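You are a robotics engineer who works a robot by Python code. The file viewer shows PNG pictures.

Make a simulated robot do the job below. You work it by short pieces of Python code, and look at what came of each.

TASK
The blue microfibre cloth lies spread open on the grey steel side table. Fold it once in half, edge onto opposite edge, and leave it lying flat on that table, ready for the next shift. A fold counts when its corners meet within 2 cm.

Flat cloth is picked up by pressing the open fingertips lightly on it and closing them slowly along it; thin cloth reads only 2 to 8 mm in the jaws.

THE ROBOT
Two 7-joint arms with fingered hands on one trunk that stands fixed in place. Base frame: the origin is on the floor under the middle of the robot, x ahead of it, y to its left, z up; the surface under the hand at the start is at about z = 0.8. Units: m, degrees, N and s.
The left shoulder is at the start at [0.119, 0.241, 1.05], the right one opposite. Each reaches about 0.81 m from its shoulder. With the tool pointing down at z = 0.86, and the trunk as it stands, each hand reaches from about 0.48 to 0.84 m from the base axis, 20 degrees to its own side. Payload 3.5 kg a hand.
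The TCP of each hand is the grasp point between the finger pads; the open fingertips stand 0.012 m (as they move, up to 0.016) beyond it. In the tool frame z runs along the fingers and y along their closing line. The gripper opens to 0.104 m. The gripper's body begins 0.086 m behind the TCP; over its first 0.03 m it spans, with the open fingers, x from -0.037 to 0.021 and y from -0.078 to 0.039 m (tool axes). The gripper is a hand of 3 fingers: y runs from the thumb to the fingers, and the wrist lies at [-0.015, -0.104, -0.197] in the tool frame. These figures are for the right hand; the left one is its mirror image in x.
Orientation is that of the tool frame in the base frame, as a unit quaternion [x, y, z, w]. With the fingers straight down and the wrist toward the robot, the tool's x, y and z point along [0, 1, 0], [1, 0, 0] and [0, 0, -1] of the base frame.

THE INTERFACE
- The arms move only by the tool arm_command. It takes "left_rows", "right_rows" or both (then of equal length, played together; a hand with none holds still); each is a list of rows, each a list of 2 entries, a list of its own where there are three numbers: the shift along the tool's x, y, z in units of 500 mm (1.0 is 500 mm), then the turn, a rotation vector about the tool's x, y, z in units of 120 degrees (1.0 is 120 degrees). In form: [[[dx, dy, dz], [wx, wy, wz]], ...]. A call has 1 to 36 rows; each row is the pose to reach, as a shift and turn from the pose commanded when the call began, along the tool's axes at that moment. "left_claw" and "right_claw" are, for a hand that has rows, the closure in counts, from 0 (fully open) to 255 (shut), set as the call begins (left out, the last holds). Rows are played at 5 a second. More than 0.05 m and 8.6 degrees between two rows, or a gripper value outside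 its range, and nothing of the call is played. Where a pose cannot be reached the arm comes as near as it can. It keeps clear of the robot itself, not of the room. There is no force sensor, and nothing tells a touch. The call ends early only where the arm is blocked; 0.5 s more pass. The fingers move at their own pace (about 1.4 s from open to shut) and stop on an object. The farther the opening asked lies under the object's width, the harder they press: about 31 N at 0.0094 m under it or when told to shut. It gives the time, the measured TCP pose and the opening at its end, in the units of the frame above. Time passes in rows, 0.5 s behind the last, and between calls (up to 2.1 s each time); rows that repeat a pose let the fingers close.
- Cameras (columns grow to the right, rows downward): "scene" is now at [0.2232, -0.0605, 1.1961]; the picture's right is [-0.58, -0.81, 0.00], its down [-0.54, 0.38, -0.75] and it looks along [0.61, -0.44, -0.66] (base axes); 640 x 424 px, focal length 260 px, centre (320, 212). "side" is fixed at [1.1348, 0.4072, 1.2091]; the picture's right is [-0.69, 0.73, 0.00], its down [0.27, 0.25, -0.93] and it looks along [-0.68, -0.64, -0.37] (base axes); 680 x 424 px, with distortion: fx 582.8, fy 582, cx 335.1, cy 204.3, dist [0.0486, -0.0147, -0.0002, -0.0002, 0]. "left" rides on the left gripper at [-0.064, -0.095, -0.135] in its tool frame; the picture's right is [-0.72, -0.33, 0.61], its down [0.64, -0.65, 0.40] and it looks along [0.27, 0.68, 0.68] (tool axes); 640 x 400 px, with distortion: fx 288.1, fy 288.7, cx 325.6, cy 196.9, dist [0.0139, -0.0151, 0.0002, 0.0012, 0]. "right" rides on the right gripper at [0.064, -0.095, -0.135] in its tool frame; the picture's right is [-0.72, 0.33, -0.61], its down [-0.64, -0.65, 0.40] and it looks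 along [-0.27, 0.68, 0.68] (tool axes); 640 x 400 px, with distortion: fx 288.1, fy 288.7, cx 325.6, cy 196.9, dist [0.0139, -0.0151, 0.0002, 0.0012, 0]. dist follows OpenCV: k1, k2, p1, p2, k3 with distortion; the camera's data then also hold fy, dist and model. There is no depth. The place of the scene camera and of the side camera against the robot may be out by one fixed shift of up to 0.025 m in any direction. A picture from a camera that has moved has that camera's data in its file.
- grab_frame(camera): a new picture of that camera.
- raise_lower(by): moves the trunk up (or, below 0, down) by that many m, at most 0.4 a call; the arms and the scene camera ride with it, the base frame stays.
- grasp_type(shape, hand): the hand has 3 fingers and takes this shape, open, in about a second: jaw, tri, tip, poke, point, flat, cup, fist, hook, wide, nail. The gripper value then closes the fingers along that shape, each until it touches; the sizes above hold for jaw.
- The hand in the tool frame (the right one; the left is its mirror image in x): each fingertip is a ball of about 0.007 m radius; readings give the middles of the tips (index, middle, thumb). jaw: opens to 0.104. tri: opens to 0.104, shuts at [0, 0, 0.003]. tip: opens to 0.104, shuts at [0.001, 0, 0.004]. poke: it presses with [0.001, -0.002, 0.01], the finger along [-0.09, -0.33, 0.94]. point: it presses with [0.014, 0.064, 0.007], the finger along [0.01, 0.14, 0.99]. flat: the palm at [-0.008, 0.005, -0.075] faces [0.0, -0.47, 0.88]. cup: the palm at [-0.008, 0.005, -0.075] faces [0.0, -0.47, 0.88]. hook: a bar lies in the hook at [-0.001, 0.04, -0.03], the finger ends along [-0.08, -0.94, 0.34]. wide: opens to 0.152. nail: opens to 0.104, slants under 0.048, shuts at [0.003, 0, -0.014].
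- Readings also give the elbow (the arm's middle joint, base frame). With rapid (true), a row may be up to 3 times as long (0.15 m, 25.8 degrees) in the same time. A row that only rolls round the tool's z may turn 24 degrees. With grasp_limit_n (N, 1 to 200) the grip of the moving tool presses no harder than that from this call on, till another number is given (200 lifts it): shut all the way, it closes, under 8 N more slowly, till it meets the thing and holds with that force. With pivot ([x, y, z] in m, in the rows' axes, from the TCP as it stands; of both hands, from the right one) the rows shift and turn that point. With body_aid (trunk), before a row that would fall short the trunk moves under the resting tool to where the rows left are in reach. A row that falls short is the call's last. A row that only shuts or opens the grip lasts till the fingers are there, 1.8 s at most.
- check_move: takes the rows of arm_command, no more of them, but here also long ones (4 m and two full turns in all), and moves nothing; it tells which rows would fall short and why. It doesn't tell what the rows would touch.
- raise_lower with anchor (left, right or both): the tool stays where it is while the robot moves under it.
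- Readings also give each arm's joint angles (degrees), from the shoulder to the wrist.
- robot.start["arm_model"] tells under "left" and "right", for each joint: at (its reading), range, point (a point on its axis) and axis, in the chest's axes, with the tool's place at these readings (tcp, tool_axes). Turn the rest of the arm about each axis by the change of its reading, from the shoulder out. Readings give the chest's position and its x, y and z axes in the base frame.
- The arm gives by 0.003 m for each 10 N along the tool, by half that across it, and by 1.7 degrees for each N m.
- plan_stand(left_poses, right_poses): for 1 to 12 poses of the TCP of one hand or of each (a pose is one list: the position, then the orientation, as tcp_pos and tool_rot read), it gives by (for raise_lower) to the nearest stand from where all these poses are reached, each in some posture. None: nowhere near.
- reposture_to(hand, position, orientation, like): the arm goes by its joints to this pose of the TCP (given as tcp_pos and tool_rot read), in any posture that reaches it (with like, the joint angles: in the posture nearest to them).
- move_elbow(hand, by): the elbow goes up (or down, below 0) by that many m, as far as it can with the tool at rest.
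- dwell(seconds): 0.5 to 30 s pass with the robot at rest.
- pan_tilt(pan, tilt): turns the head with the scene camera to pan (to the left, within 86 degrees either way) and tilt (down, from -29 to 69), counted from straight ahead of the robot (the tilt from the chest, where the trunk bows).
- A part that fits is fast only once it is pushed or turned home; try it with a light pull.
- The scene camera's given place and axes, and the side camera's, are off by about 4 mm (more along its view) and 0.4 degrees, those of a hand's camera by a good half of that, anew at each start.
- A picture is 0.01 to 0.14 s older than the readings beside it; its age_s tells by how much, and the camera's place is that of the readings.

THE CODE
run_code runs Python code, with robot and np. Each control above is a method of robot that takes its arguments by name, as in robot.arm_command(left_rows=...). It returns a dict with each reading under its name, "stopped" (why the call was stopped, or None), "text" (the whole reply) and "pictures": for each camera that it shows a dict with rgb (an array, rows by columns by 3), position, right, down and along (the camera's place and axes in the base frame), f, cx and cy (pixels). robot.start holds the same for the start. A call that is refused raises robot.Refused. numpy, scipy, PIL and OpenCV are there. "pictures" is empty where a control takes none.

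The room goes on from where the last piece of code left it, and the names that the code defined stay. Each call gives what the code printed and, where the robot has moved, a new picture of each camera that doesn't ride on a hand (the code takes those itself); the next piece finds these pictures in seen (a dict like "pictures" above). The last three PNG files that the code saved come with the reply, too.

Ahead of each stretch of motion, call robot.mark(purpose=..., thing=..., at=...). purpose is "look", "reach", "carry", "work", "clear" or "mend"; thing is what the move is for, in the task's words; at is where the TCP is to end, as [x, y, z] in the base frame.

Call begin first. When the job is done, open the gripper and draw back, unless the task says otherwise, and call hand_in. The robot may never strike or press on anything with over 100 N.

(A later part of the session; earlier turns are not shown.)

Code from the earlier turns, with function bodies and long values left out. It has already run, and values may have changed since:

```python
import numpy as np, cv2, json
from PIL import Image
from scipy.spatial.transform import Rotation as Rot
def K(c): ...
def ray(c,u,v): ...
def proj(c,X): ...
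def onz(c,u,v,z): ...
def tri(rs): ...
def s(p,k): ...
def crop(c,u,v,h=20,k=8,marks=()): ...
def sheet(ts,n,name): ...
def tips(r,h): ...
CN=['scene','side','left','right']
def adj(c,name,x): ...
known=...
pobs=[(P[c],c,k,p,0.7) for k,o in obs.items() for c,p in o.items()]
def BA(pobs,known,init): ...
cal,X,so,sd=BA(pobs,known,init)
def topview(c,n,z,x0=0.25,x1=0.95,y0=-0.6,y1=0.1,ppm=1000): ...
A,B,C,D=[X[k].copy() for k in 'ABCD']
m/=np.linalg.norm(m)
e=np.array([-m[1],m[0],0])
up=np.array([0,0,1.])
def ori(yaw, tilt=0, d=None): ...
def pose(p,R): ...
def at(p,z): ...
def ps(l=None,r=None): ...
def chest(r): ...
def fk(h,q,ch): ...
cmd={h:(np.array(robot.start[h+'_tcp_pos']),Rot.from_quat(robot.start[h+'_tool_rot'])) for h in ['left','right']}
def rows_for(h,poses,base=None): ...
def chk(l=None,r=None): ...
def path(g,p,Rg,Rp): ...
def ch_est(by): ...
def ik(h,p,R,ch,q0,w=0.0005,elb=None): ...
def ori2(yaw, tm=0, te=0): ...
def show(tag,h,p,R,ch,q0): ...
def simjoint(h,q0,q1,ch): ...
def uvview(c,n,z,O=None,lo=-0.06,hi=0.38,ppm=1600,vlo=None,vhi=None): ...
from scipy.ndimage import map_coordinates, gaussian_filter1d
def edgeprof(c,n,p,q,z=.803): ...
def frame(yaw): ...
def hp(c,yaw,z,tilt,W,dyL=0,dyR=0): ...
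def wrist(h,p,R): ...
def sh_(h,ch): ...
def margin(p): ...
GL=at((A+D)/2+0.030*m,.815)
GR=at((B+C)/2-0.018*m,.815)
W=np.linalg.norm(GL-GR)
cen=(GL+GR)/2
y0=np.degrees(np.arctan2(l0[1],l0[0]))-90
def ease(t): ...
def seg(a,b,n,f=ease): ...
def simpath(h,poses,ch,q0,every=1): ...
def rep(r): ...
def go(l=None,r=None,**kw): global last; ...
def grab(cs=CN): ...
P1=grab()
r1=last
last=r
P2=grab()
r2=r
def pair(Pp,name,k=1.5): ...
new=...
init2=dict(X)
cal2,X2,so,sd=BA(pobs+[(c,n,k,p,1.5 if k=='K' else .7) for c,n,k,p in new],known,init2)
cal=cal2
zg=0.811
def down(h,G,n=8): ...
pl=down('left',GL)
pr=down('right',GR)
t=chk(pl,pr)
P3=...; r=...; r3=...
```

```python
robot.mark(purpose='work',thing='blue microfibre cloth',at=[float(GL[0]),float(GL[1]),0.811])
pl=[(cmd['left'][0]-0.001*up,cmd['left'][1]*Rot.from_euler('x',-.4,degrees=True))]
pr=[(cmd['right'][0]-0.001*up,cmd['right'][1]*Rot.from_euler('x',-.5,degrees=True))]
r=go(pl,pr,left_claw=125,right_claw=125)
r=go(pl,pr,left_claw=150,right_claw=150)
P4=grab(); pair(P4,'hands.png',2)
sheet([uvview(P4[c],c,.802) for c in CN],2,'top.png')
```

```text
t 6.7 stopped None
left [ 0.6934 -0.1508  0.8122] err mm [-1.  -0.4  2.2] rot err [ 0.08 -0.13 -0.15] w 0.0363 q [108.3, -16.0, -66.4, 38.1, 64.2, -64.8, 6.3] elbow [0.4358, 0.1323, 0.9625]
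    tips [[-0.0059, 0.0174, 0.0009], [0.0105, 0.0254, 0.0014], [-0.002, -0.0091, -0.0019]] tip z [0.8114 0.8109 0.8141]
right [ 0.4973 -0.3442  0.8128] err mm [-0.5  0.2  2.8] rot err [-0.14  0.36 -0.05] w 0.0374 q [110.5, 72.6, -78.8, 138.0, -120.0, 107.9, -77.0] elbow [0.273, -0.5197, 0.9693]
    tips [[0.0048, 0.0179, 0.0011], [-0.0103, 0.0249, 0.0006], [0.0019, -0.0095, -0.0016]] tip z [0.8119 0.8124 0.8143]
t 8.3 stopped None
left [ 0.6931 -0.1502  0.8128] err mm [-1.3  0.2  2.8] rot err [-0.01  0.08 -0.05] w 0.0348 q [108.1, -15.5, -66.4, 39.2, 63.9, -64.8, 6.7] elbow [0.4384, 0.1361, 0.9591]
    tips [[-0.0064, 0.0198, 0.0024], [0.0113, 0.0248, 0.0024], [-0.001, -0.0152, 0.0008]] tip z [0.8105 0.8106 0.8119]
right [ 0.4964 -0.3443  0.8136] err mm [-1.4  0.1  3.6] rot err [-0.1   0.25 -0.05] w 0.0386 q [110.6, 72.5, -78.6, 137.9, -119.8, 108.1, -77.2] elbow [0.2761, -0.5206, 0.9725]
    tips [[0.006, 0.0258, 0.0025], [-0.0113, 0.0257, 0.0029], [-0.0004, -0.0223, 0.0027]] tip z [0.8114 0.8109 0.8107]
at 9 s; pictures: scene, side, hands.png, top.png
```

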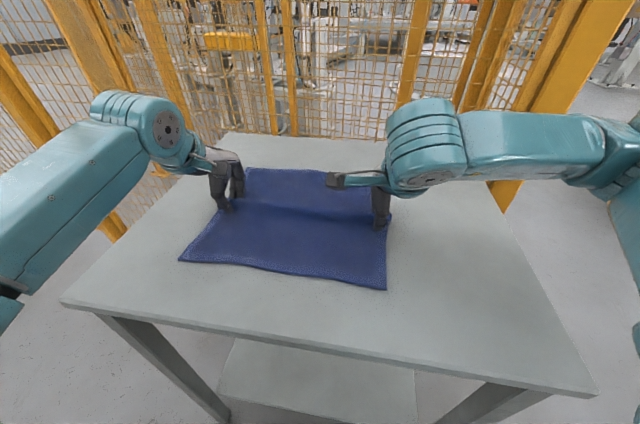

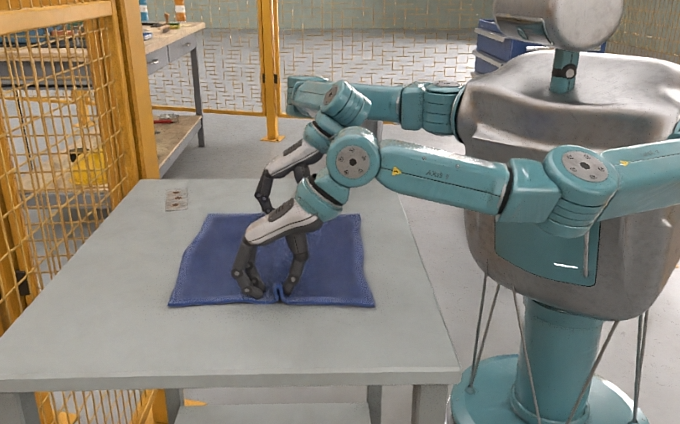

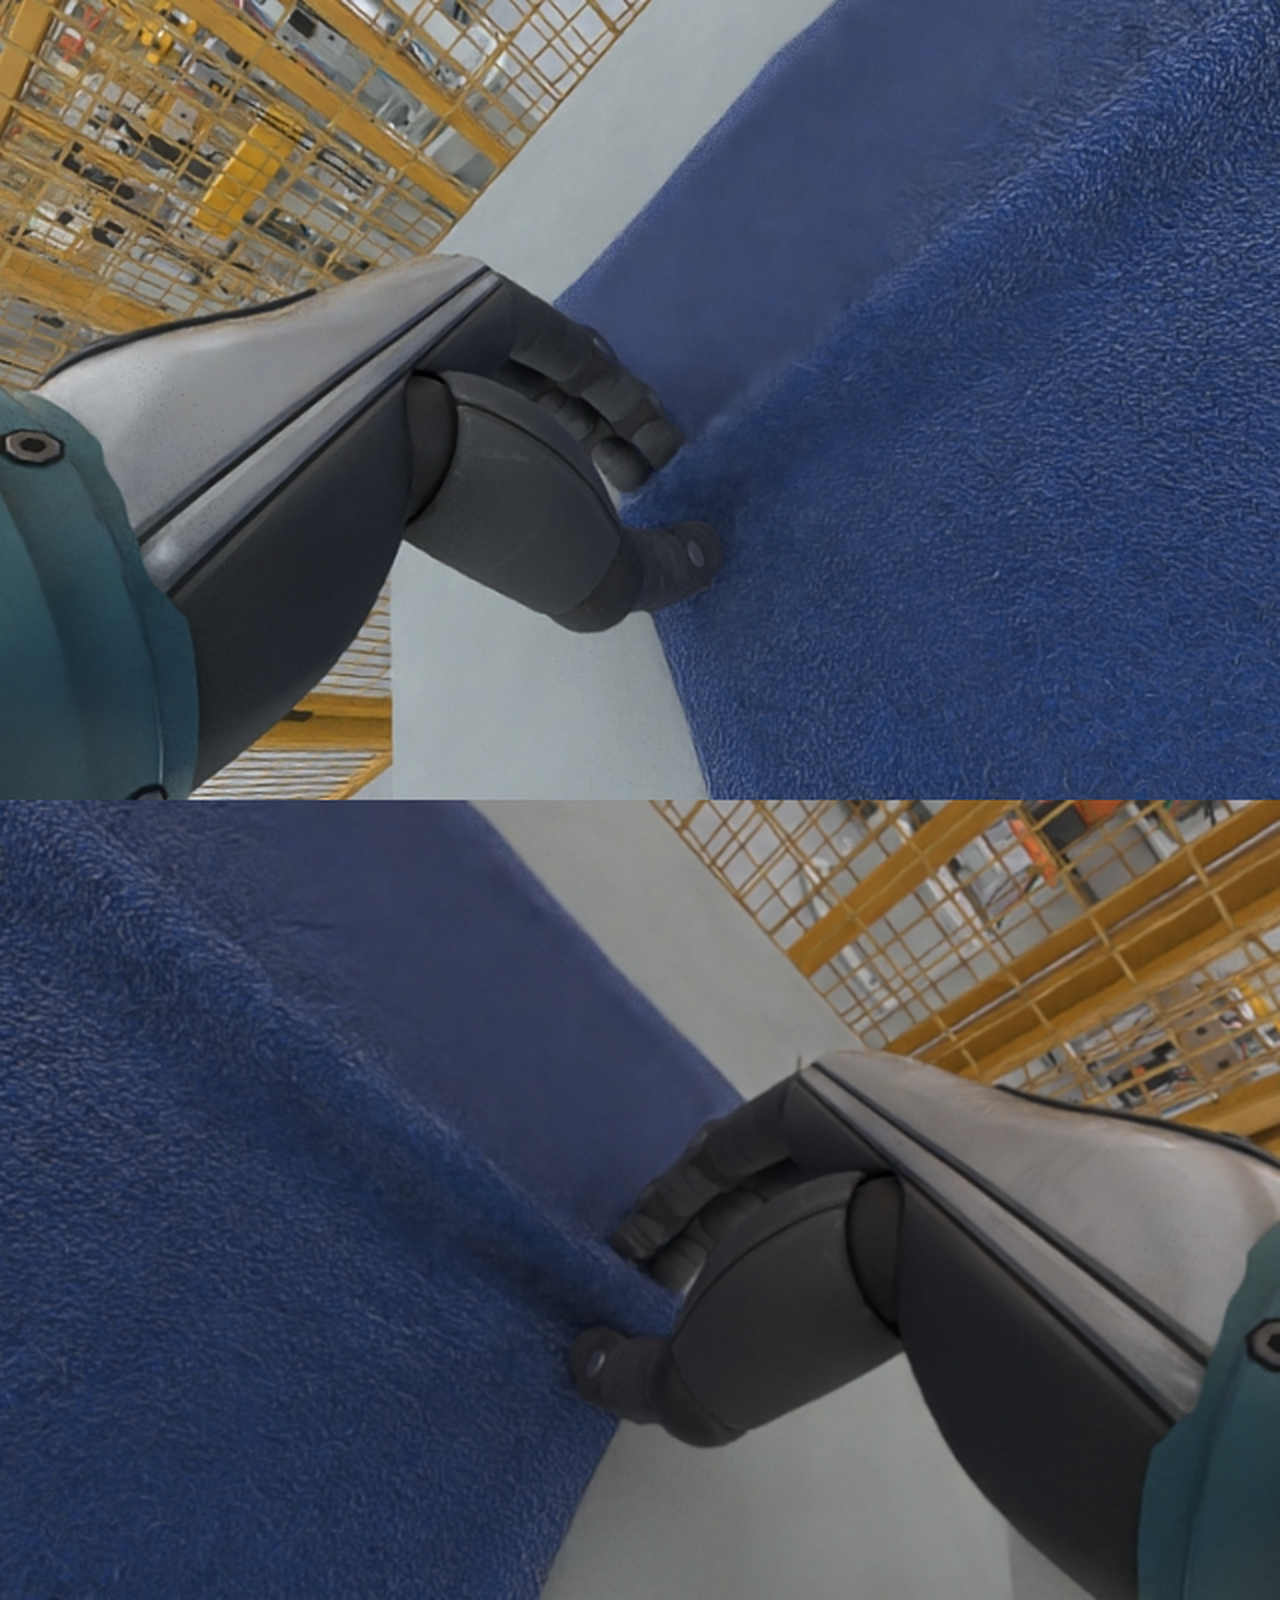

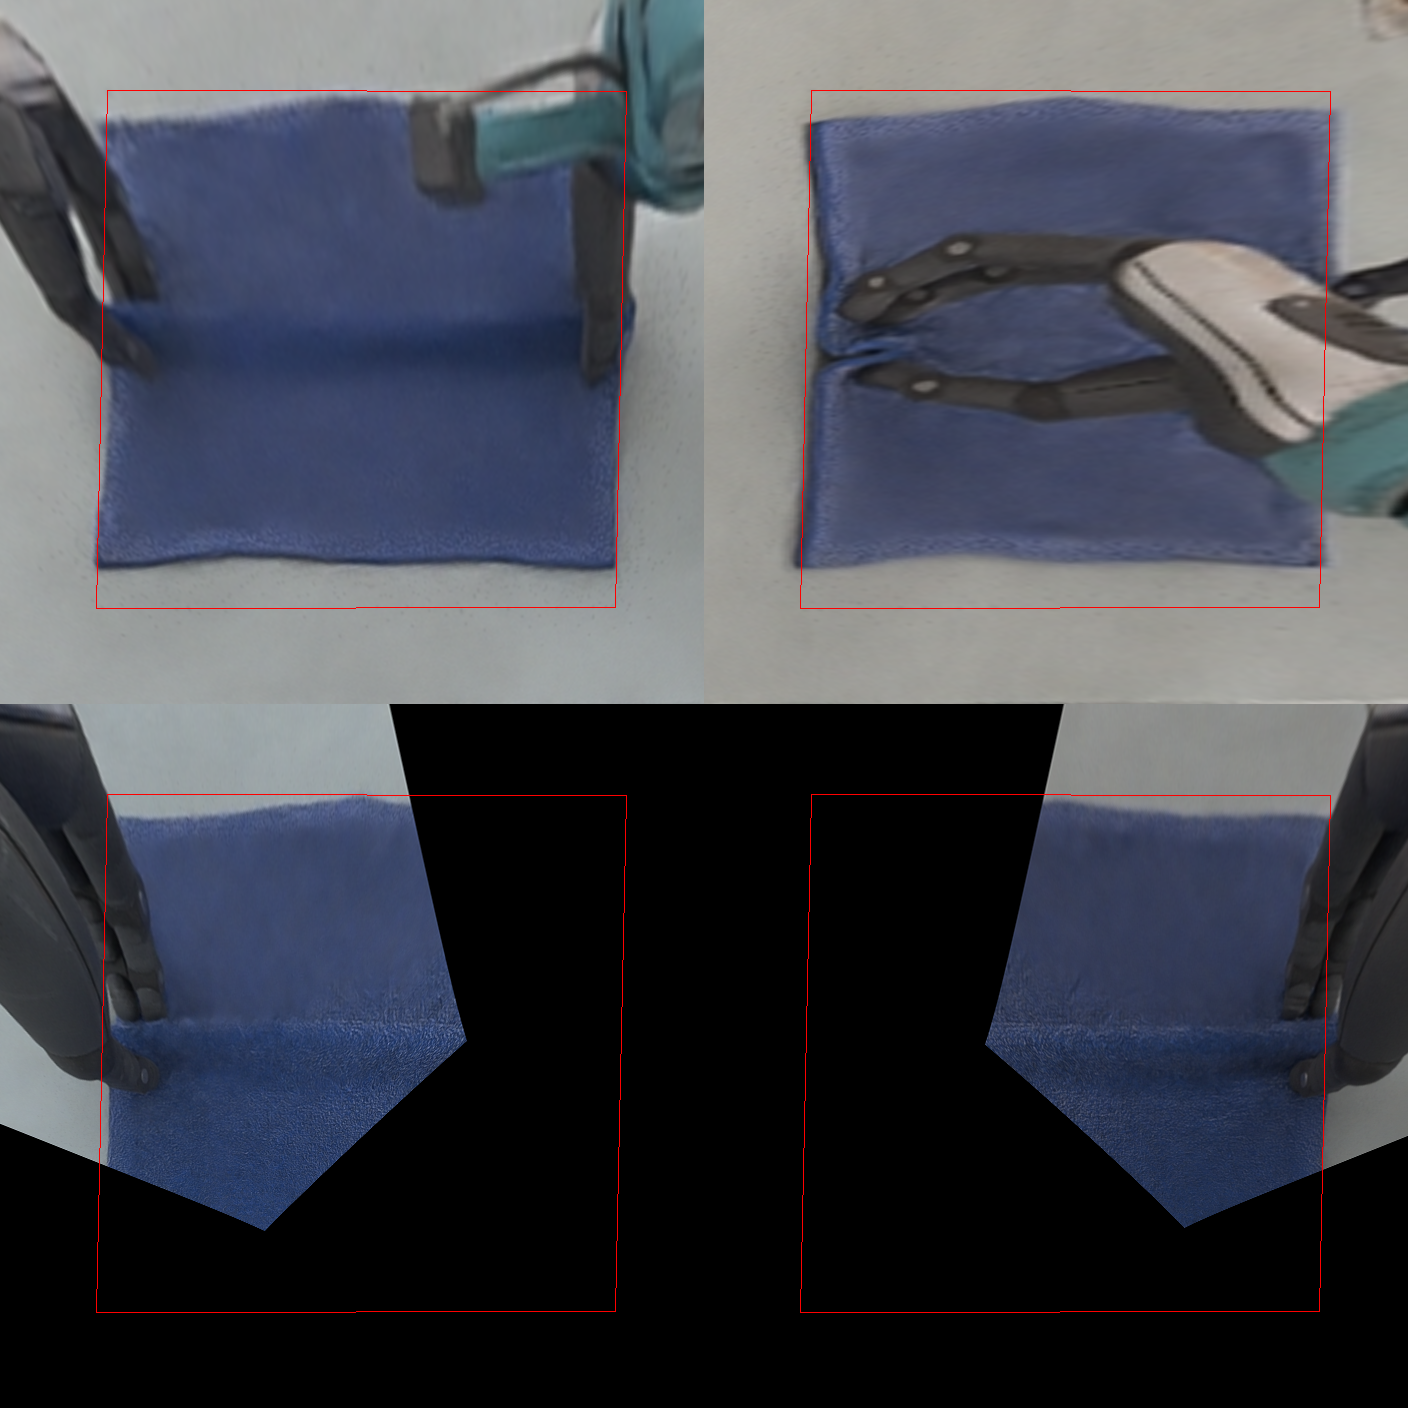

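```python
r4=last
def vedge(c,n,u,v0,sgn,z=.802):
    c=adj(c,n,cal); g=c['rgb'].astype(float); g=g[...,0]+g[...,1]
    tt=np.arange(-.014,.014,.00025)*sgn+v0
    uv=proj(c,at(A,z)+u*m+tt[:,None]*e)
    v=map_coordinates(g,[uv[:,1],uv[:,0]],order=1); th=(v[:12].mean()+v[-12:].mean())/2
    i=np.where(v<th)[0]; return round(float(tt[i[-1]]),4) if len(i) else None
for h,u,cams in [('left',.03,['scene','side','left']),('right',.305,['scene','side','right'])]:
    print(h,'tips v',np.round((tips(r4,h)-A)@e,4),'before',np.round((tips(r3,h)-A)@e,4))
    for n in cams:
        print('  ',n,'near',(vedge(P3[n],n,u,0,-1),vedge(P4[n],n,u,.026,-1)) if n in('scene','side') else '', 'far',vedge(P2[n],n,u-(.02 if n=='right' else 0),.324,1),vedge(P4[n],n,u-(.02 if n=='right' else 0),.307,1))
sheet([crop(P4['side'],275,285,h=40,k=9),crop(P4['scene'],382,215,h=30,k=12),crop(P4['left'],335,255,h=72,k=5),crop(P4['right'],315,255,h=72,k=5)],2,'zoom.png')
```

```text
left tips v [0.1805 0.1854 0.1454] before [0.1994 0.1993 0.1233]
   scene near (-0.0018, 0.0242) far 0.3263 0.3048
   side near (0.0005, 0.0255) far 0.3278 0.3073
   left near  far 0.3273 0.3083
right tips v [0.1865 0.1864 0.1384] before [0.1968 0.196  0.1206]
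   scene near (-0.0018, 0.0227) far 0.326 0.317
   side near (0.0002, 0.0257) far 0.3255 0.311
   right near  far 0.3265 0.3098
at 9 s; pictures: zoom.png
```

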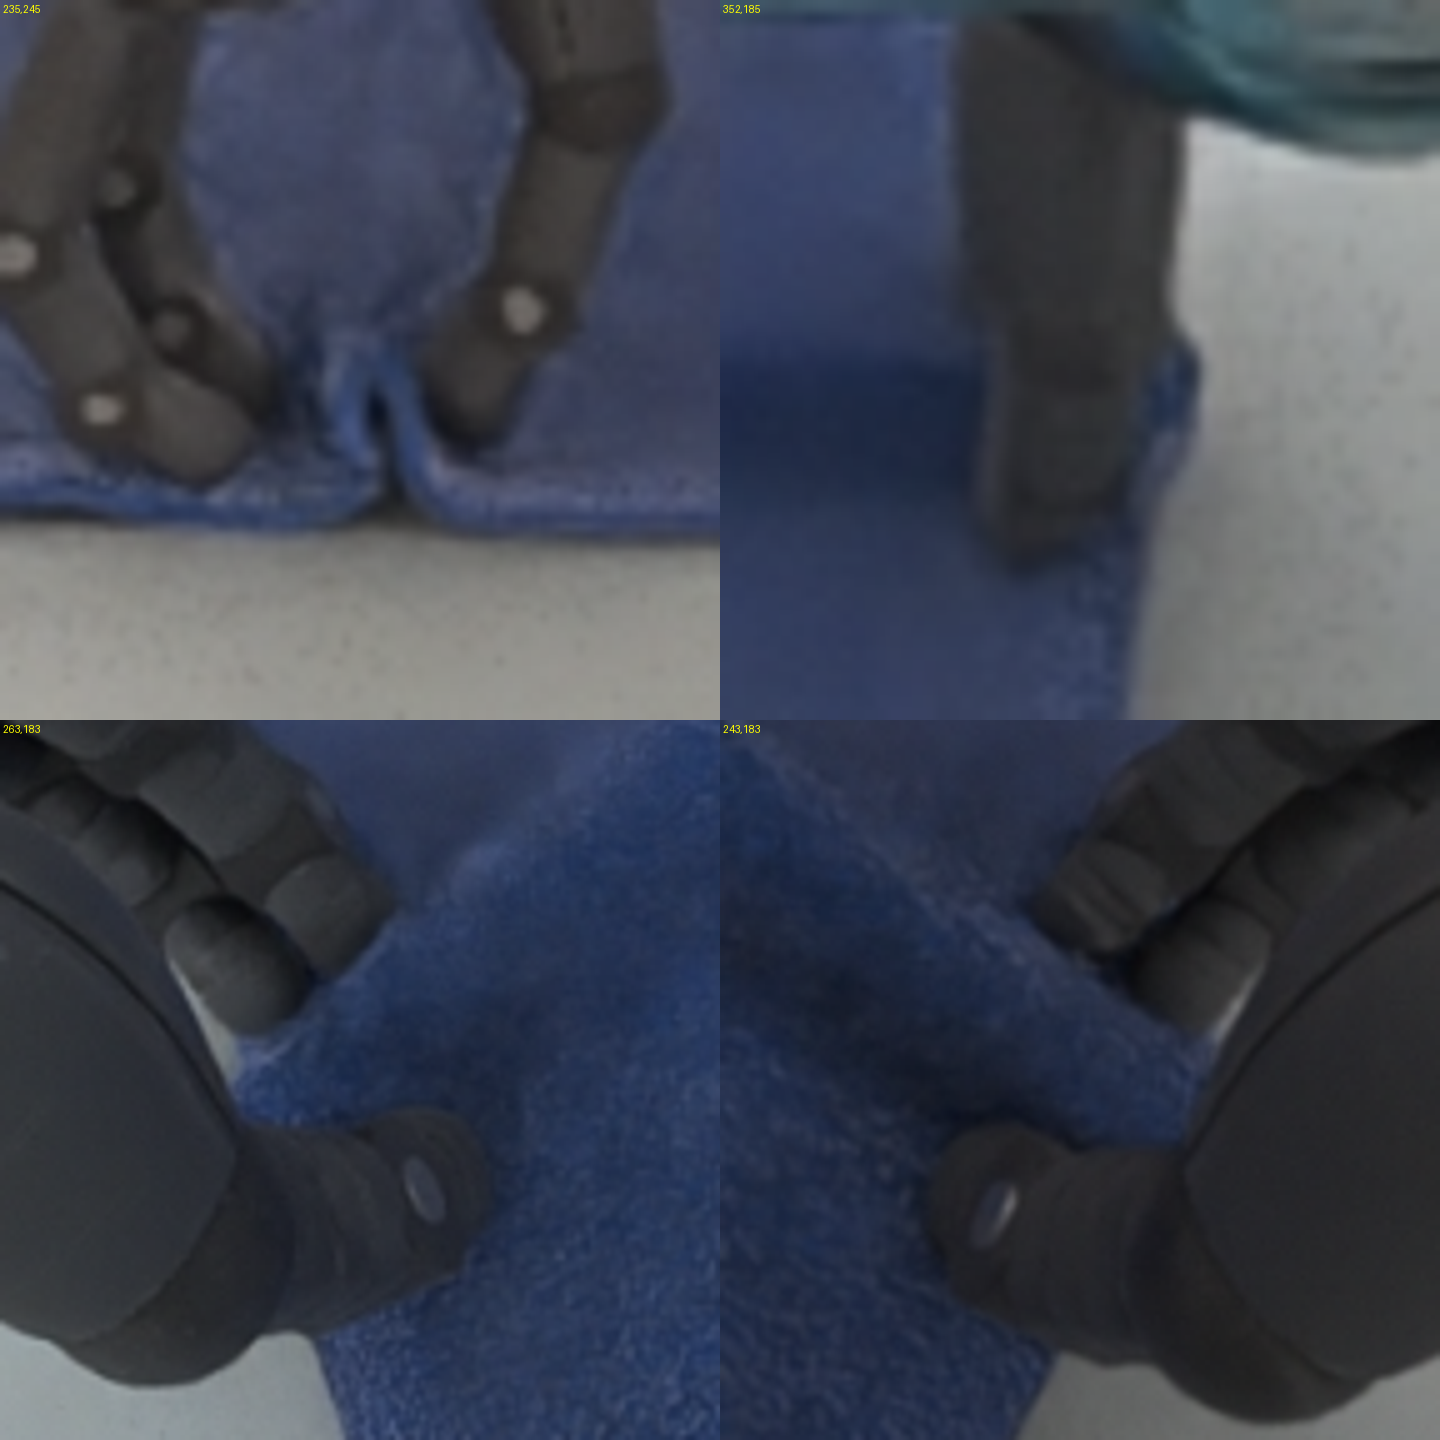

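```python
p,R=cmd['right']; piv=p+R.apply([0,.026,.010]); R2=R*Rot.from_euler('x',3.5,degrees=True)
pr=[(piv-R2.apply([0,.026,.010])+0.001*up,R2)]
pl=[(cmd['left'][0]+0.0005*up,cmd['left'][1])]
r=go(pl,pr)
for c in (180,215,255):
    r=go(pl,pr,left_claw=c,right_claw=c)
P5=grab(); r5=r
sheet([uvview(P5[c],c,.802) for c in CN],2,'top.png')
sheet([crop(P5['side'],275,285,h=40,k=9),crop(P5['scene'],382,215,h=30,k=12),crop(P5['left'],335,255,h=72,k=5),crop(P5['right'],315,255,h=72,k=5)],2,'zoom.png')
for h,u,cams in [('left',.03,['scene','side','left']),('right',.305,['scene','side','right'])]:
    print(h,'tips v',np.round((tips(r5,h)-A)@e,4))
    for n in cams:
        print('  ',n,'near',vedge(P5[n],n,u,.032,-1) if n in('scene','side') else '', 'far',vedge(P5[n],n,u-(.02 if n=='right' else 0),.295,1))
```

```text
t 9.4 stopped None
left [ 0.6937 -0.1496  0.8137] err mm [-0.7  0.8  3.2] rot err [-0.11  0.04 -0.05] w 0.0272 q [109.9, -15.0, -70.5, 39.2, 68.0, -63.5, 7.6] elbow [0.4378, 0.1352, 0.9667]
    tips [[-0.0066, 0.0202, 0.003], [0.0106, 0.0205, 0.0029], [0.0001, -0.0178, 0.0027]] tip z [0.8109 0.811  0.8108]
right [ 0.497  -0.3448  0.8139] err mm [-1.3  0.   1.3] rot err [-0.51  0.28  0.05] w 0.03 q [111.1, 72.9, -77.5, 135.7, -116.3, 107.0, -79.0] elbow [0.2701, -0.5213, 0.9722]
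    tips [[0.0061, 0.0216, 0.0034], [-0.0104, 0.0211, 0.003], [0.0006, -0.0203, 0.0033]] tip z [0.8096 0.8099 0.8115]
t 10.2 stopped None
left [ 0.6936 -0.1496  0.814 ] err mm [-0.8  0.8  3.5] rot err [-0.11  0.04 -0.05] w 0.0285 q [109.9, -15.0, -70.4, 39.2, 68.1, -63.5, 7.5] elbow [0.4378, 0.1352, 0.9667]
    tips [[-0.0056, 0.0221, 0.0042], [0.0109, 0.0214, 0.0029], [0.0, -0.0222, 0.0032]] tip z [0.81   0.8113 0.8106]
right [ 0.4971 -0.3449  0.8139] err mm [-1.2 -0.1  1.3] rot err [-0.66  0.34  0.05] w 0.0316 q [111.1, 72.9, -77.6, 135.6, -116.4, 106.9, -79.0] elbow [0.2701, -0.5213, 0.9722]
    tips [[0.0061, 0.0216, 0.0034], [-0.0104, 0.0211, 0.003], [0.0005, -0.0231, 0.0028]] tip z [0.8097 0.81   0.812 ]
t 10.9 stopped None
left [ 0.6925 -0.1502  0.8128] err mm [-1.9  0.2  2.3] rot err [-0.07 -0.07 -0.05] w 0.017 q [109.8, -15.0, -70.5, 39.2, 68.1, -63.5, 7.5] elbow [0.4378, 0.1352, 0.9667]
    tips [[-0.0049, 0.009, 0.002], [0.0113, 0.0135, 0.0013], [-0.0016, -0.0076, 0.0013]] tip z [0.8109 0.8116 0.8114]
right [ 0.4973 -0.3449  0.8136] err mm [-1.  -0.1  1. ] rot err [-0.51  0.28  0.05] w 0.0228 q [111.1, 73.0, -77.6, 135.6, -116.3, 106.9, -79.0] elbow [0.2701, -0.5213, 0.9722]
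    tips [[0.0056, 0.016, 0.0035], [-0.0109, 0.0161, 0.0027], [-0.0001, -0.0177, 0.0036]] tip z [0.8094 0.8102 0.8108]
t 11.8 stopped None
left [ 0.6925 -0.1501  0.8131] err mm [-1.9  0.3  2.6] rot err [-0.07 -0.07 -0.05] w 0.0083 q [109.8, -15.0, -70.5, 39.2, 68.0, -63.5, 7.6] elbow [0.4378, 0.1352, 0.9667]
    tips [[-0.0065, 0.0095, 0.003], [0.0097, 0.008, 0.0014], [-0.0003, -0.0069, 0.0019]] tip z [0.8102 0.8118 0.8111]
right [ 0.4978 -0.3458  0.8137] err mm [-0.5 -1.   1.1] rot err [-0.36  0.22  0.05] w 0.0095 q [111.0, 73.0, -77.6, 135.5, -116.2, 106.8, -79.1] elbow [0.2701, -0.5213, 0.9722]
    tips [[0.0051, 0.0096, 0.0011], [-0.011, 0.0087, 0.0016], [0.0005, -0.0059, -0.0006]] tip z [0.8122 0.8117 0.8146]
left tips v [0.1697 0.1681 0.1533]
   scene near 0.0315 far 0.2983
   side near 0.0342 far 0.2995
   left near  far 0.2995
right tips v [0.1722 0.1713 0.1568]
   scene near 0.0335 far 0.3068
   side near 0.0355 far 0.2985
   right near  far 0.299
at 12 s; pictures: scene, side, top.png, zoom.png
```

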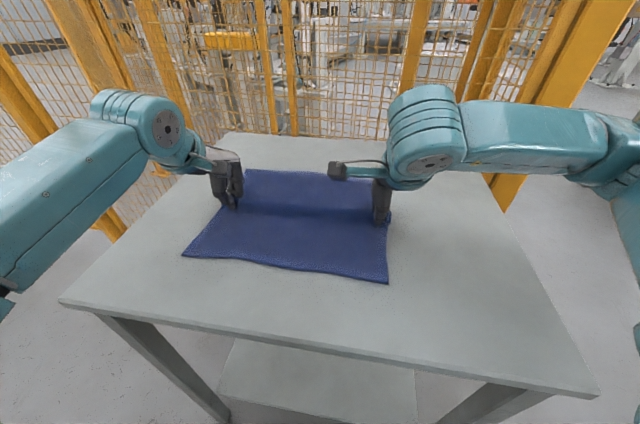

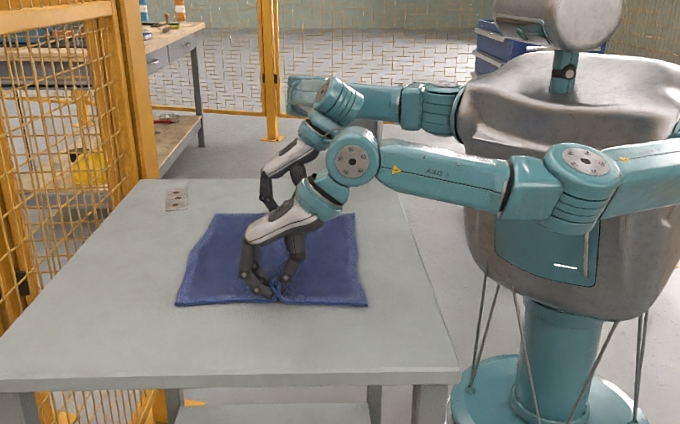

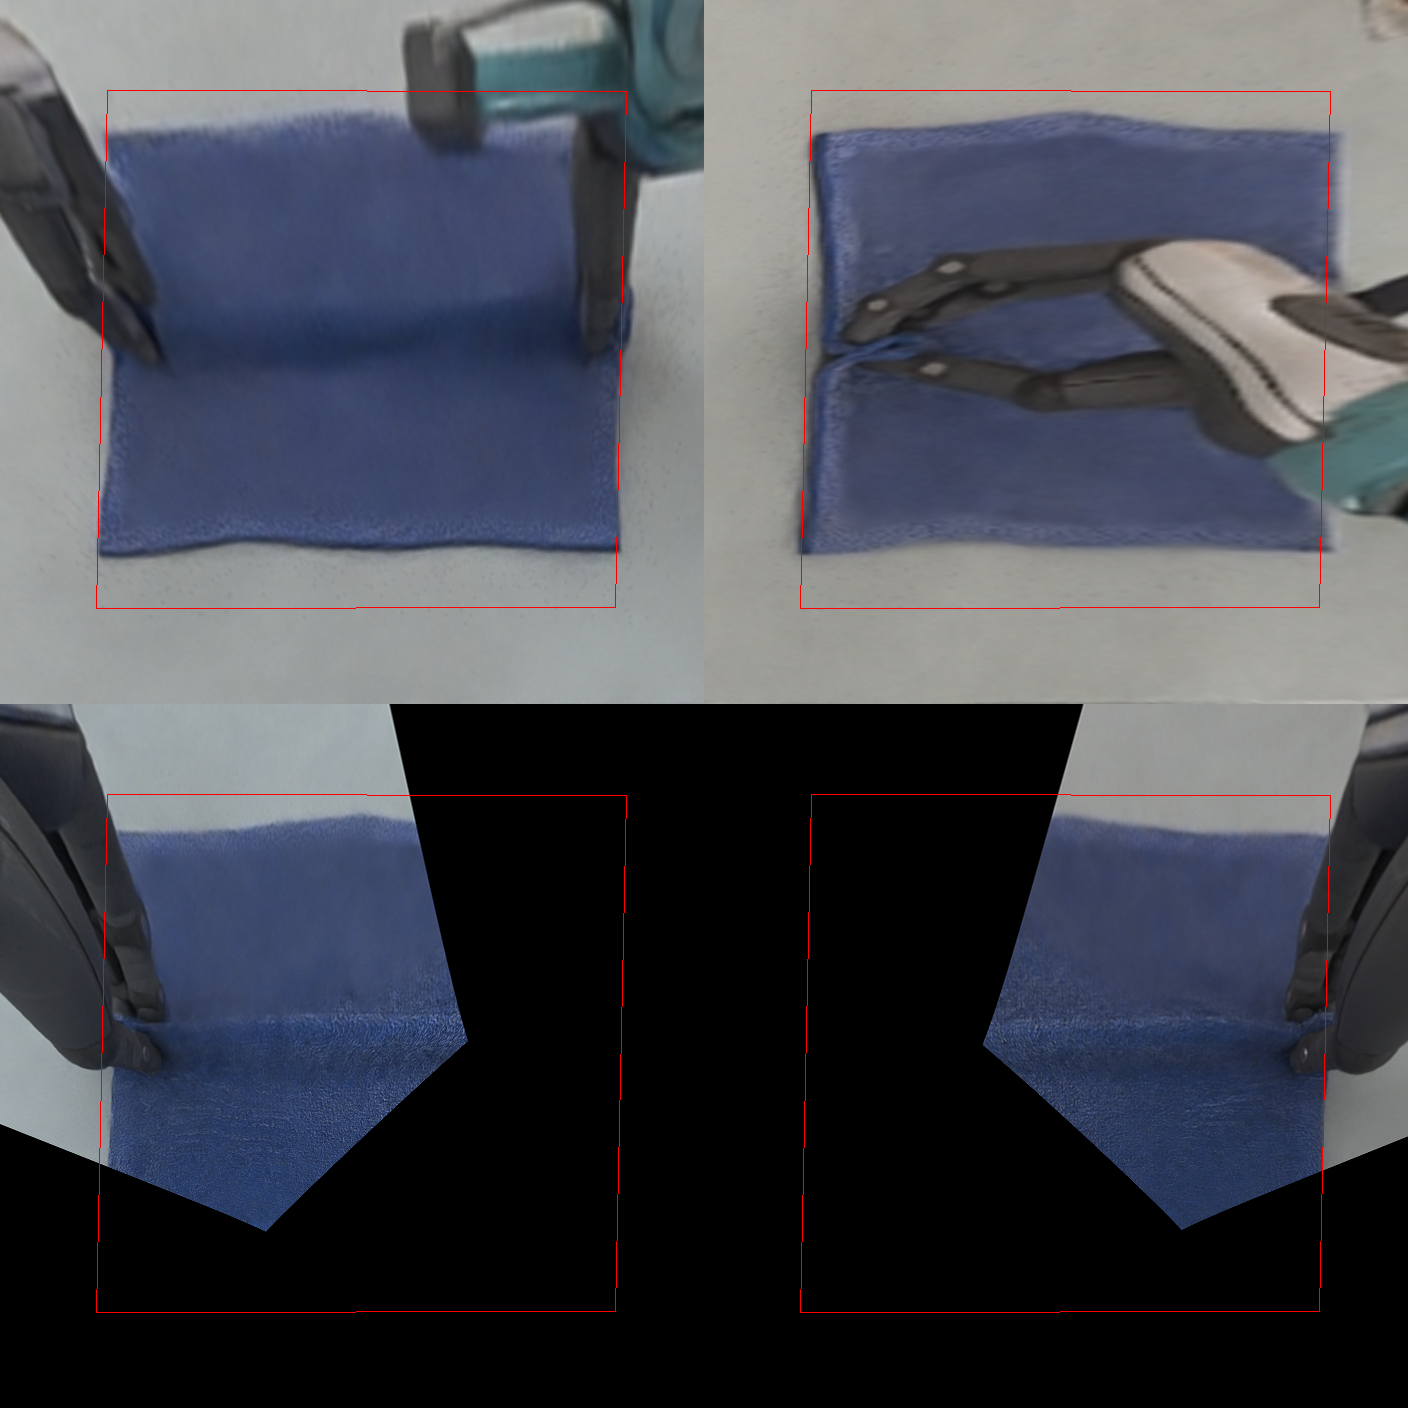

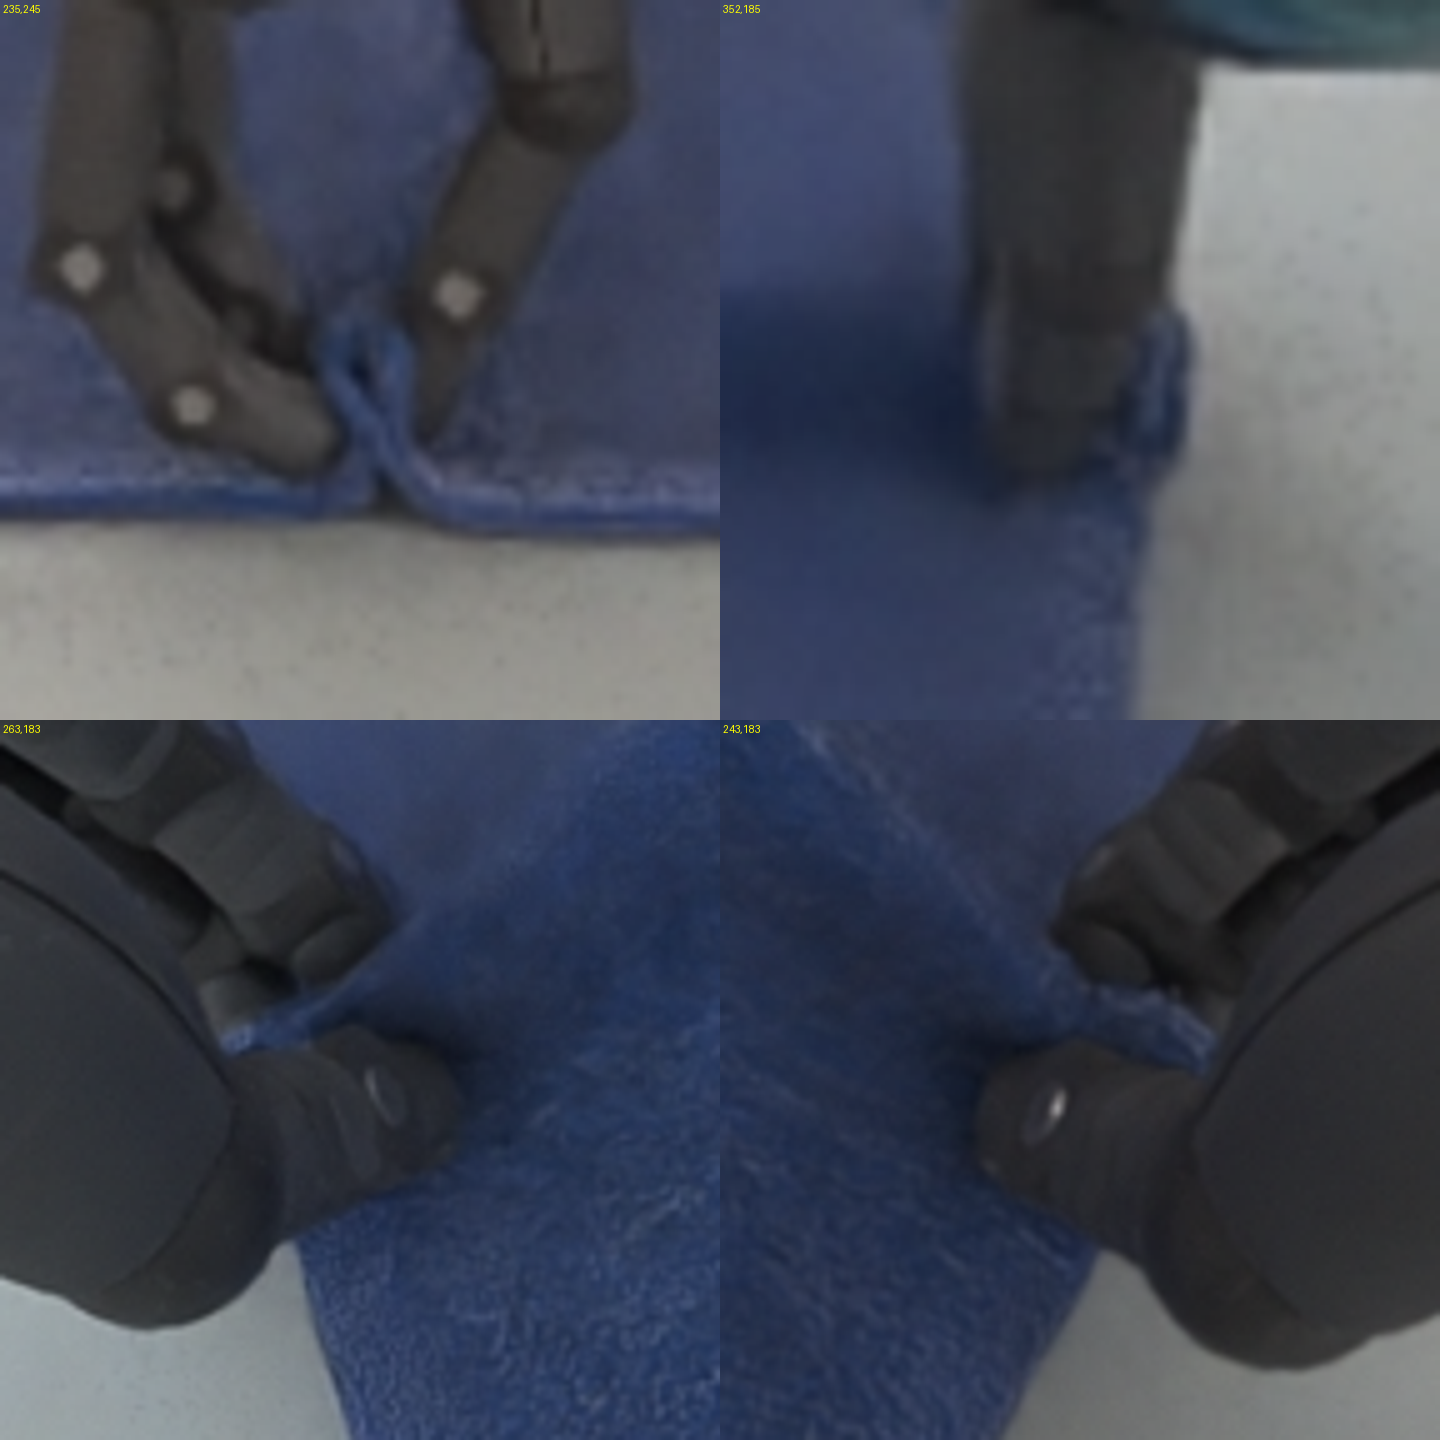

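```python
yf=-4; cf=np.array([.572,-.232,0]); yv,lv=frame(yf); ctop=cf+.19*yv
print('table margins',[round(margin(cf+a*yv+b*lv),3) for a in(-.03,.19) for b in(-.165,.165)])
cl=lambda x:min(1,max(0,x))
N=20; pl=[];pr=[]
n0=hp(cen,y0,.811,0,W)
off={h:(cmd[h][0]-n0[i][0],(n0[i][1].inv()*cmd[h][1]).as_rotvec()) for i,h in enumerate(['left','right'])}
for k in range(1,N+1):
    t=k/N; a=ease(cl(t/.6)); b=ease(cl((t-.28)/.72))
    L_,R_=hp(cen+(ctop-cen)*b,y0+(yf-y0)*b,.811+.167*a,11*a+17*b,W)
    pl.append((L_[0]+off['left'][0]*(1-a),L_[1]*Rot.from_rotvec(off['left'][1]*(1-a))))
    pr.append((R_[0]+off['right'][0]*(1-a),R_[1]*Rot.from_rotvec(off['right'][1]*(1-a))))
ch=chest(last)
qL=simpath('left',pl,ch,last['left_joint angles'],3); qR=simpath('right',pr,ch,last['right_joint angles'],3)
eL,eR=hp(cf,yf,.825,30,W)
t=chk(pl+[eL],pr+[eR]); print(t)
if t.startswith('every row'):
    robot.mark(purpose='work',thing='blue microfibre cloth',at=[float(v) for v in pl[-1][0]])
    r=go(pl,pr)
    P6=grab(); r6=r; pair(P6,'hands.png',1.5)
    sheet([crop(P6['side'],200,190,h=130,k=3),crop(P6['scene'],240,170,h=130,k=3)],2,'zoom.png')
```

```text
table margins [np.float64(0.224), np.float64(0.068), np.float64(0.093), np.float64(0.05)]
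left 0 [ 0.694 -0.15   0.814] [110 -15 -70  38  68 -63   7] 0.0mm 0.0deg elbow [0.44 0.14 0.97] 0.567
left 3 [ 0.694 -0.15   0.854] [113 -13 -69  42  69 -65   9] 0.0mm 0.0deg elbow [0.44 0.14 0.98] 0.562
left 6 [ 0.697 -0.148  0.915] [118 -12 -66  45  69 -66  11] 0.0mm 0.0deg elbow [0.44 0.15 1.01] 0.558
left 9 [ 0.714 -0.135  0.966] [122  -9 -66  49  64 -65  22] 0.0mm 0.0deg elbow [0.44 0.17 1.03] 0.552
left 12 [ 0.738 -0.12   0.978] [122  -7 -70  53  53 -65  39] 0.0mm 0.0deg elbow [0.44 0.18 1.03] 0.544
left 15 [ 0.759 -0.11   0.978] [123  -9 -74  52  42 -67  54] 0.0mm 0.0deg elbow [0.44 0.16 1.03] 0.547
left 18 [ 0.77  -0.108  0.978] [124 -13 -77  47  37 -69  60] 0.0mm 0.0deg elbow [0.43 0.15 1.03] 0.555
left 19 [ 0.771 -0.107  0.978] [124 -13 -77  47  36 -69  61] 0.0mm 0.0deg elbow [0.43 0.14 1.03] 0.556
right 0 [ 0.498 -0.345  0.816] [ 111   73  -77  135 -116  107  -79] 0.0mm 0.0deg elbow [ 0.27 -0.52  0.97] 0.275
right 3 [ 0.498 -0.345  0.855] [ 116   71  -75  135 -113  113  -80] 0.0mm 0.0deg elbow [ 0.28 -0.52  0.98] 0.274
right 6 [ 0.504 -0.346  0.916] [ 135   68  -85  133 -109  115  -83] 0.0mm 0.0deg elbow [ 0.28 -0.51  1.03] 0.284
right 9 [ 0.552 -0.358  0.966] [ 138   67  -84  125 -117  109  -98] 0.0mm 0.0deg elbow [ 0.28 -0.51  1.04] 0.318
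right 12 [ 0.626 -0.373  0.978] [ 135   67  -85  115 -124   89 -114] 0.0mm 0.0deg elbow [ 0.29 -0.51  1.03] 0.362
right 15 [ 0.702 -0.381  0.978] [ 131   64  -86  100 -125   67 -128] 0.0mm 0.0deg elbow [ 0.3  -0.5   1.02] 0.416
right 18 [ 0.748 -0.383  0.978] [ 128   61  -86   89 -121   54 -139] 0.0mm 0.0deg elbow [ 0.32 -0.49  1.02] 0.454
right 19 [ 0.752 -0.383  0.978] [ 127   60  -86   88 -121   53 -140] 0.0mm 0.0deg elbow [ 0.32 -0.49  1.02] 0.457
every row is in reach
left fingertips at the last pose, as now bent (base frame): [[0.59, -0.101, 0.828], [0.59, -0.084, 0.829], [0.575, -0.094, 0.822]]
right fingertips at the last pose, as now bent (base frame): [[0.571, -0.365, 0.827], [0.569, -0.381, 0.826], [0.557, -0.368, 0.821]]
t 16.4 stopped None
left [ 0.7708 -0.1072  0.98  ] err mm [-0.4  0.3  2. ] rot err [-0.17  0.02 -0.07] w 0.0029 q [131.7, -12.6, -94.3, 47.3, 51.9, -63.4, 68.0] elbow [0.4246, 0.1484, 1.0636]
    tips [[-0.0062, 0.008, 0.0038], [0.0111, 0.0068, 0.0029], [0.0004, -0.0075, 0.0013]] tip z [0.9804 0.9807 0.9753]
right [ 0.7505 -0.3825  0.9767] err mm [-1.4  0.5 -1.3] rot err [-0.33  0.02 -0.07] w 0.0038 q [127.7, 60.9, -86.8, 88.9, -121.3, 52.8, -138.8] elbow [0.3218, -0.4919, 1.0141]
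    tips [[0.007, 0.0097, 0.0037], [-0.0103, 0.0062, 0.0032], [0.0025, -0.0059, 0.0008]] tip z [0.978  0.9768 0.9732]
at 17 s; pictures: scene, side, hands.png, zoom.png
```

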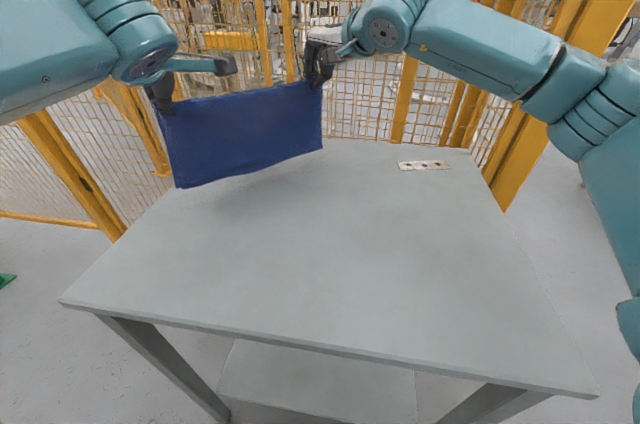

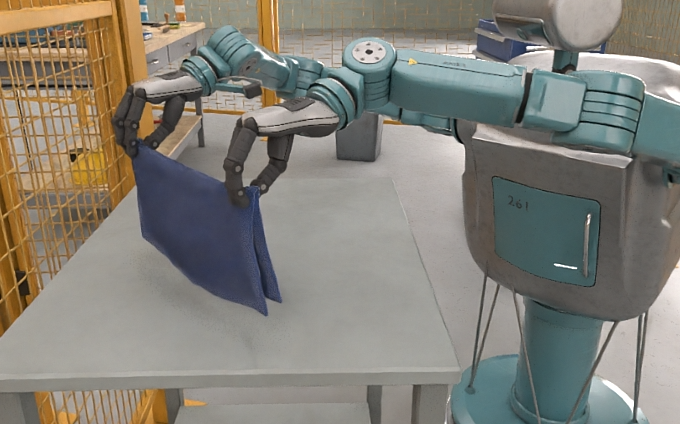

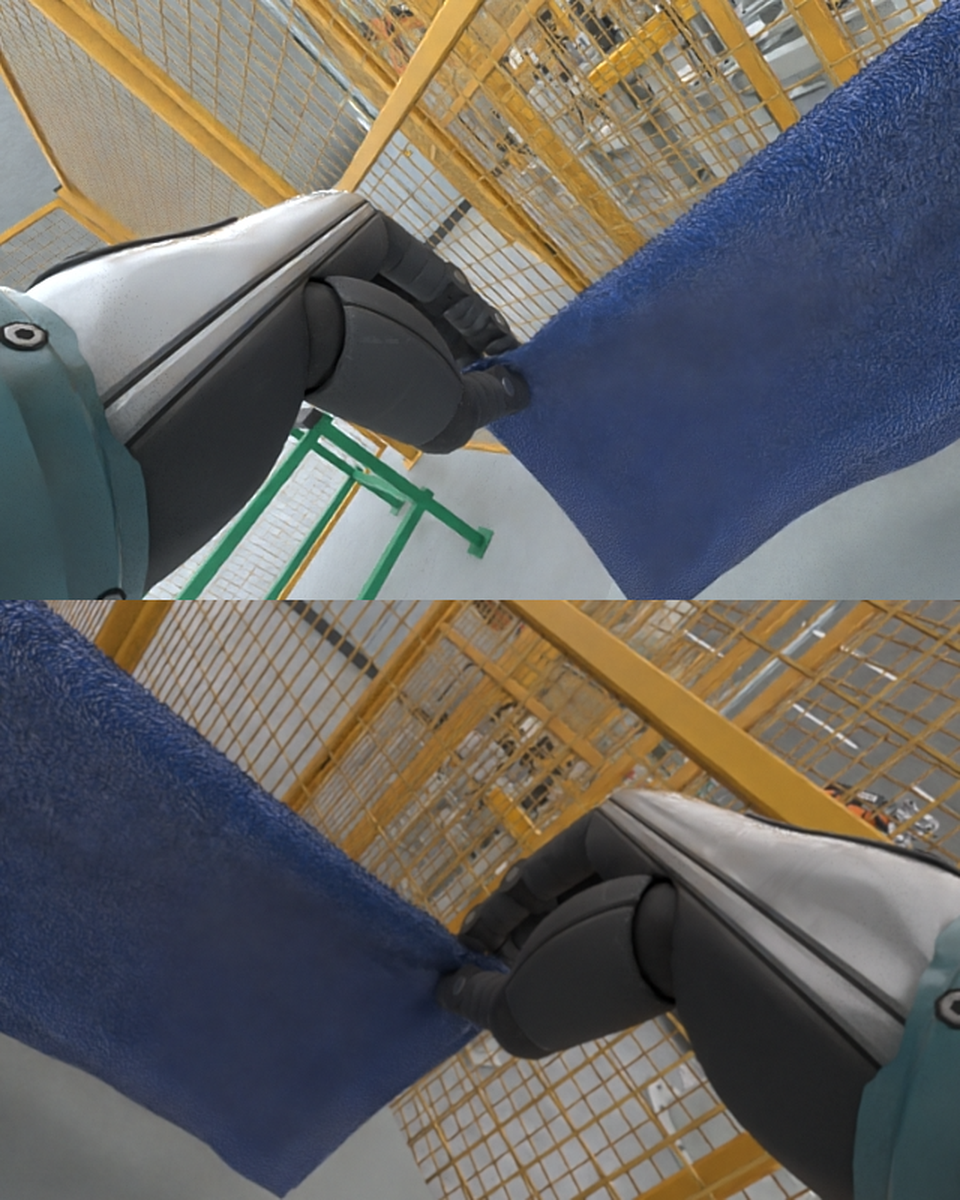

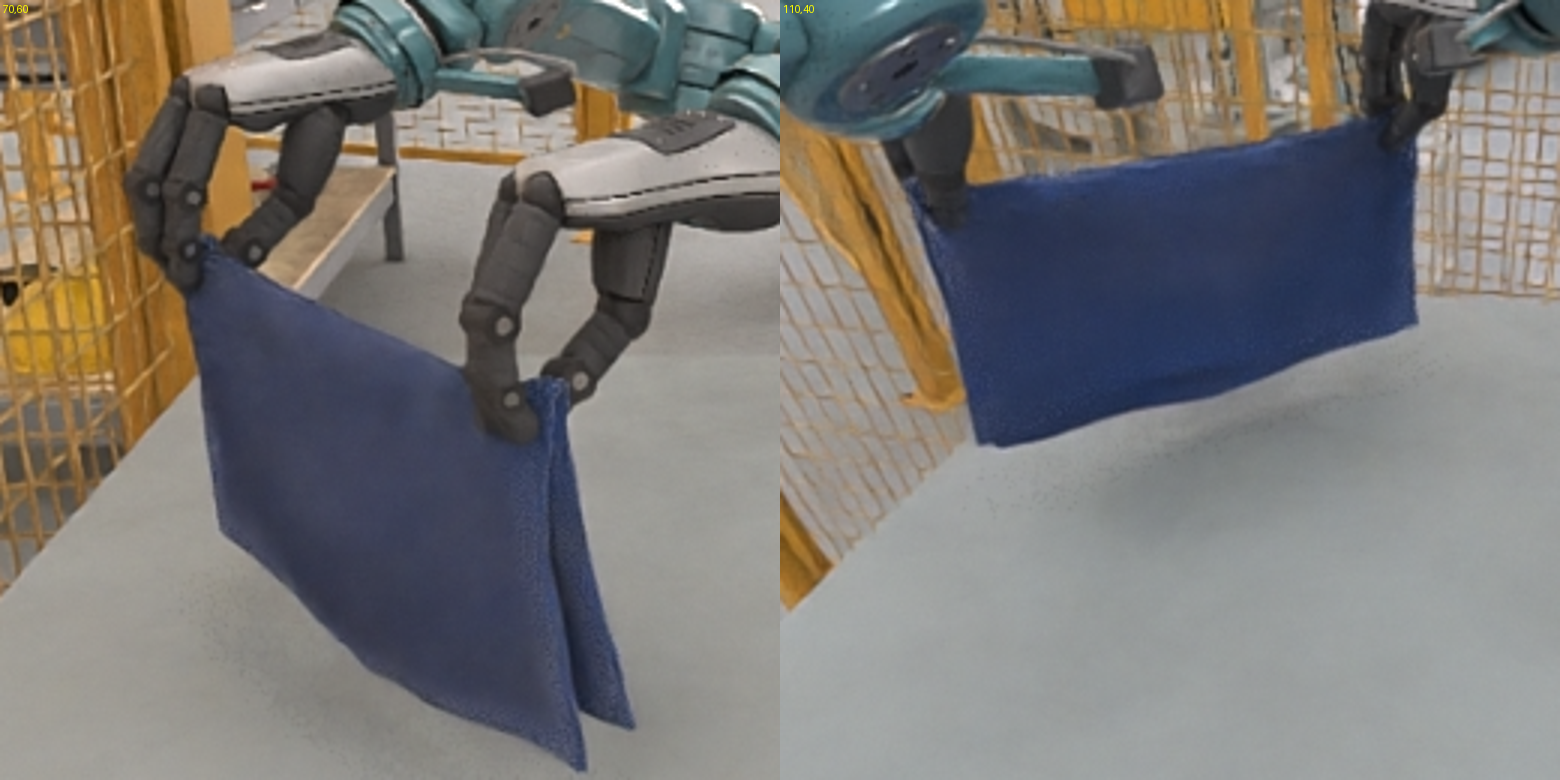

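```python
def T3(Pp,d): return tri([ray(adj(Pp[n],n,cal),*p) for n,p in d.items()])
print('A',T3(P6,{'side':(281.3,302.5),'scene':(183,189)}))
print('D',T3(P6,{'side':(264.7,316.7),'scene':(176,187.7)}))
print('B',T3(P6,{'scene':(322.3,147.5),'right':(188.3,397.7)}))
print('C',T3(P6,{'scene':(322.3,147.5),'side':(143,236)}))
print('mid far edge', T3(P6,{'scene':(250,173),'side':(192,283)}))
Q=grab(['side','scene'])
sheet([crop(Q['side'],268,298,h=30,k=10),crop(Q['scene'],183,180,h=20,k=15),crop(Q['scene'],315,142,h=20,k=15)],3,'zoom.png')
```

```text
A (array([ 0.7437, -0.0812,  0.8411]), [np.float64(0.0018257977554034595), np.float64(0.0018257977554032865)])
D (array([ 0.7725, -0.0748,  0.8338]), [np.float64(0.002027001363048073), np.float64(0.0020270013630483857)])
B (array([ 0.7379, -0.3964,  0.8341]), [np.float64(0.0007899104657691275), np.float64(0.0007899104657691377)])
C (array([ 0.7487, -0.404 ,  0.8292]), [np.float64(0.001778393051912231), np.float64(0.0017783930519123478)])
mid far edge (array([ 0.7725, -0.226 ,  0.8169]), [np.float64(0.007747244326461679), np.float64(0.007747244326461558)])
at 18 s; pictures: zoom.png
```

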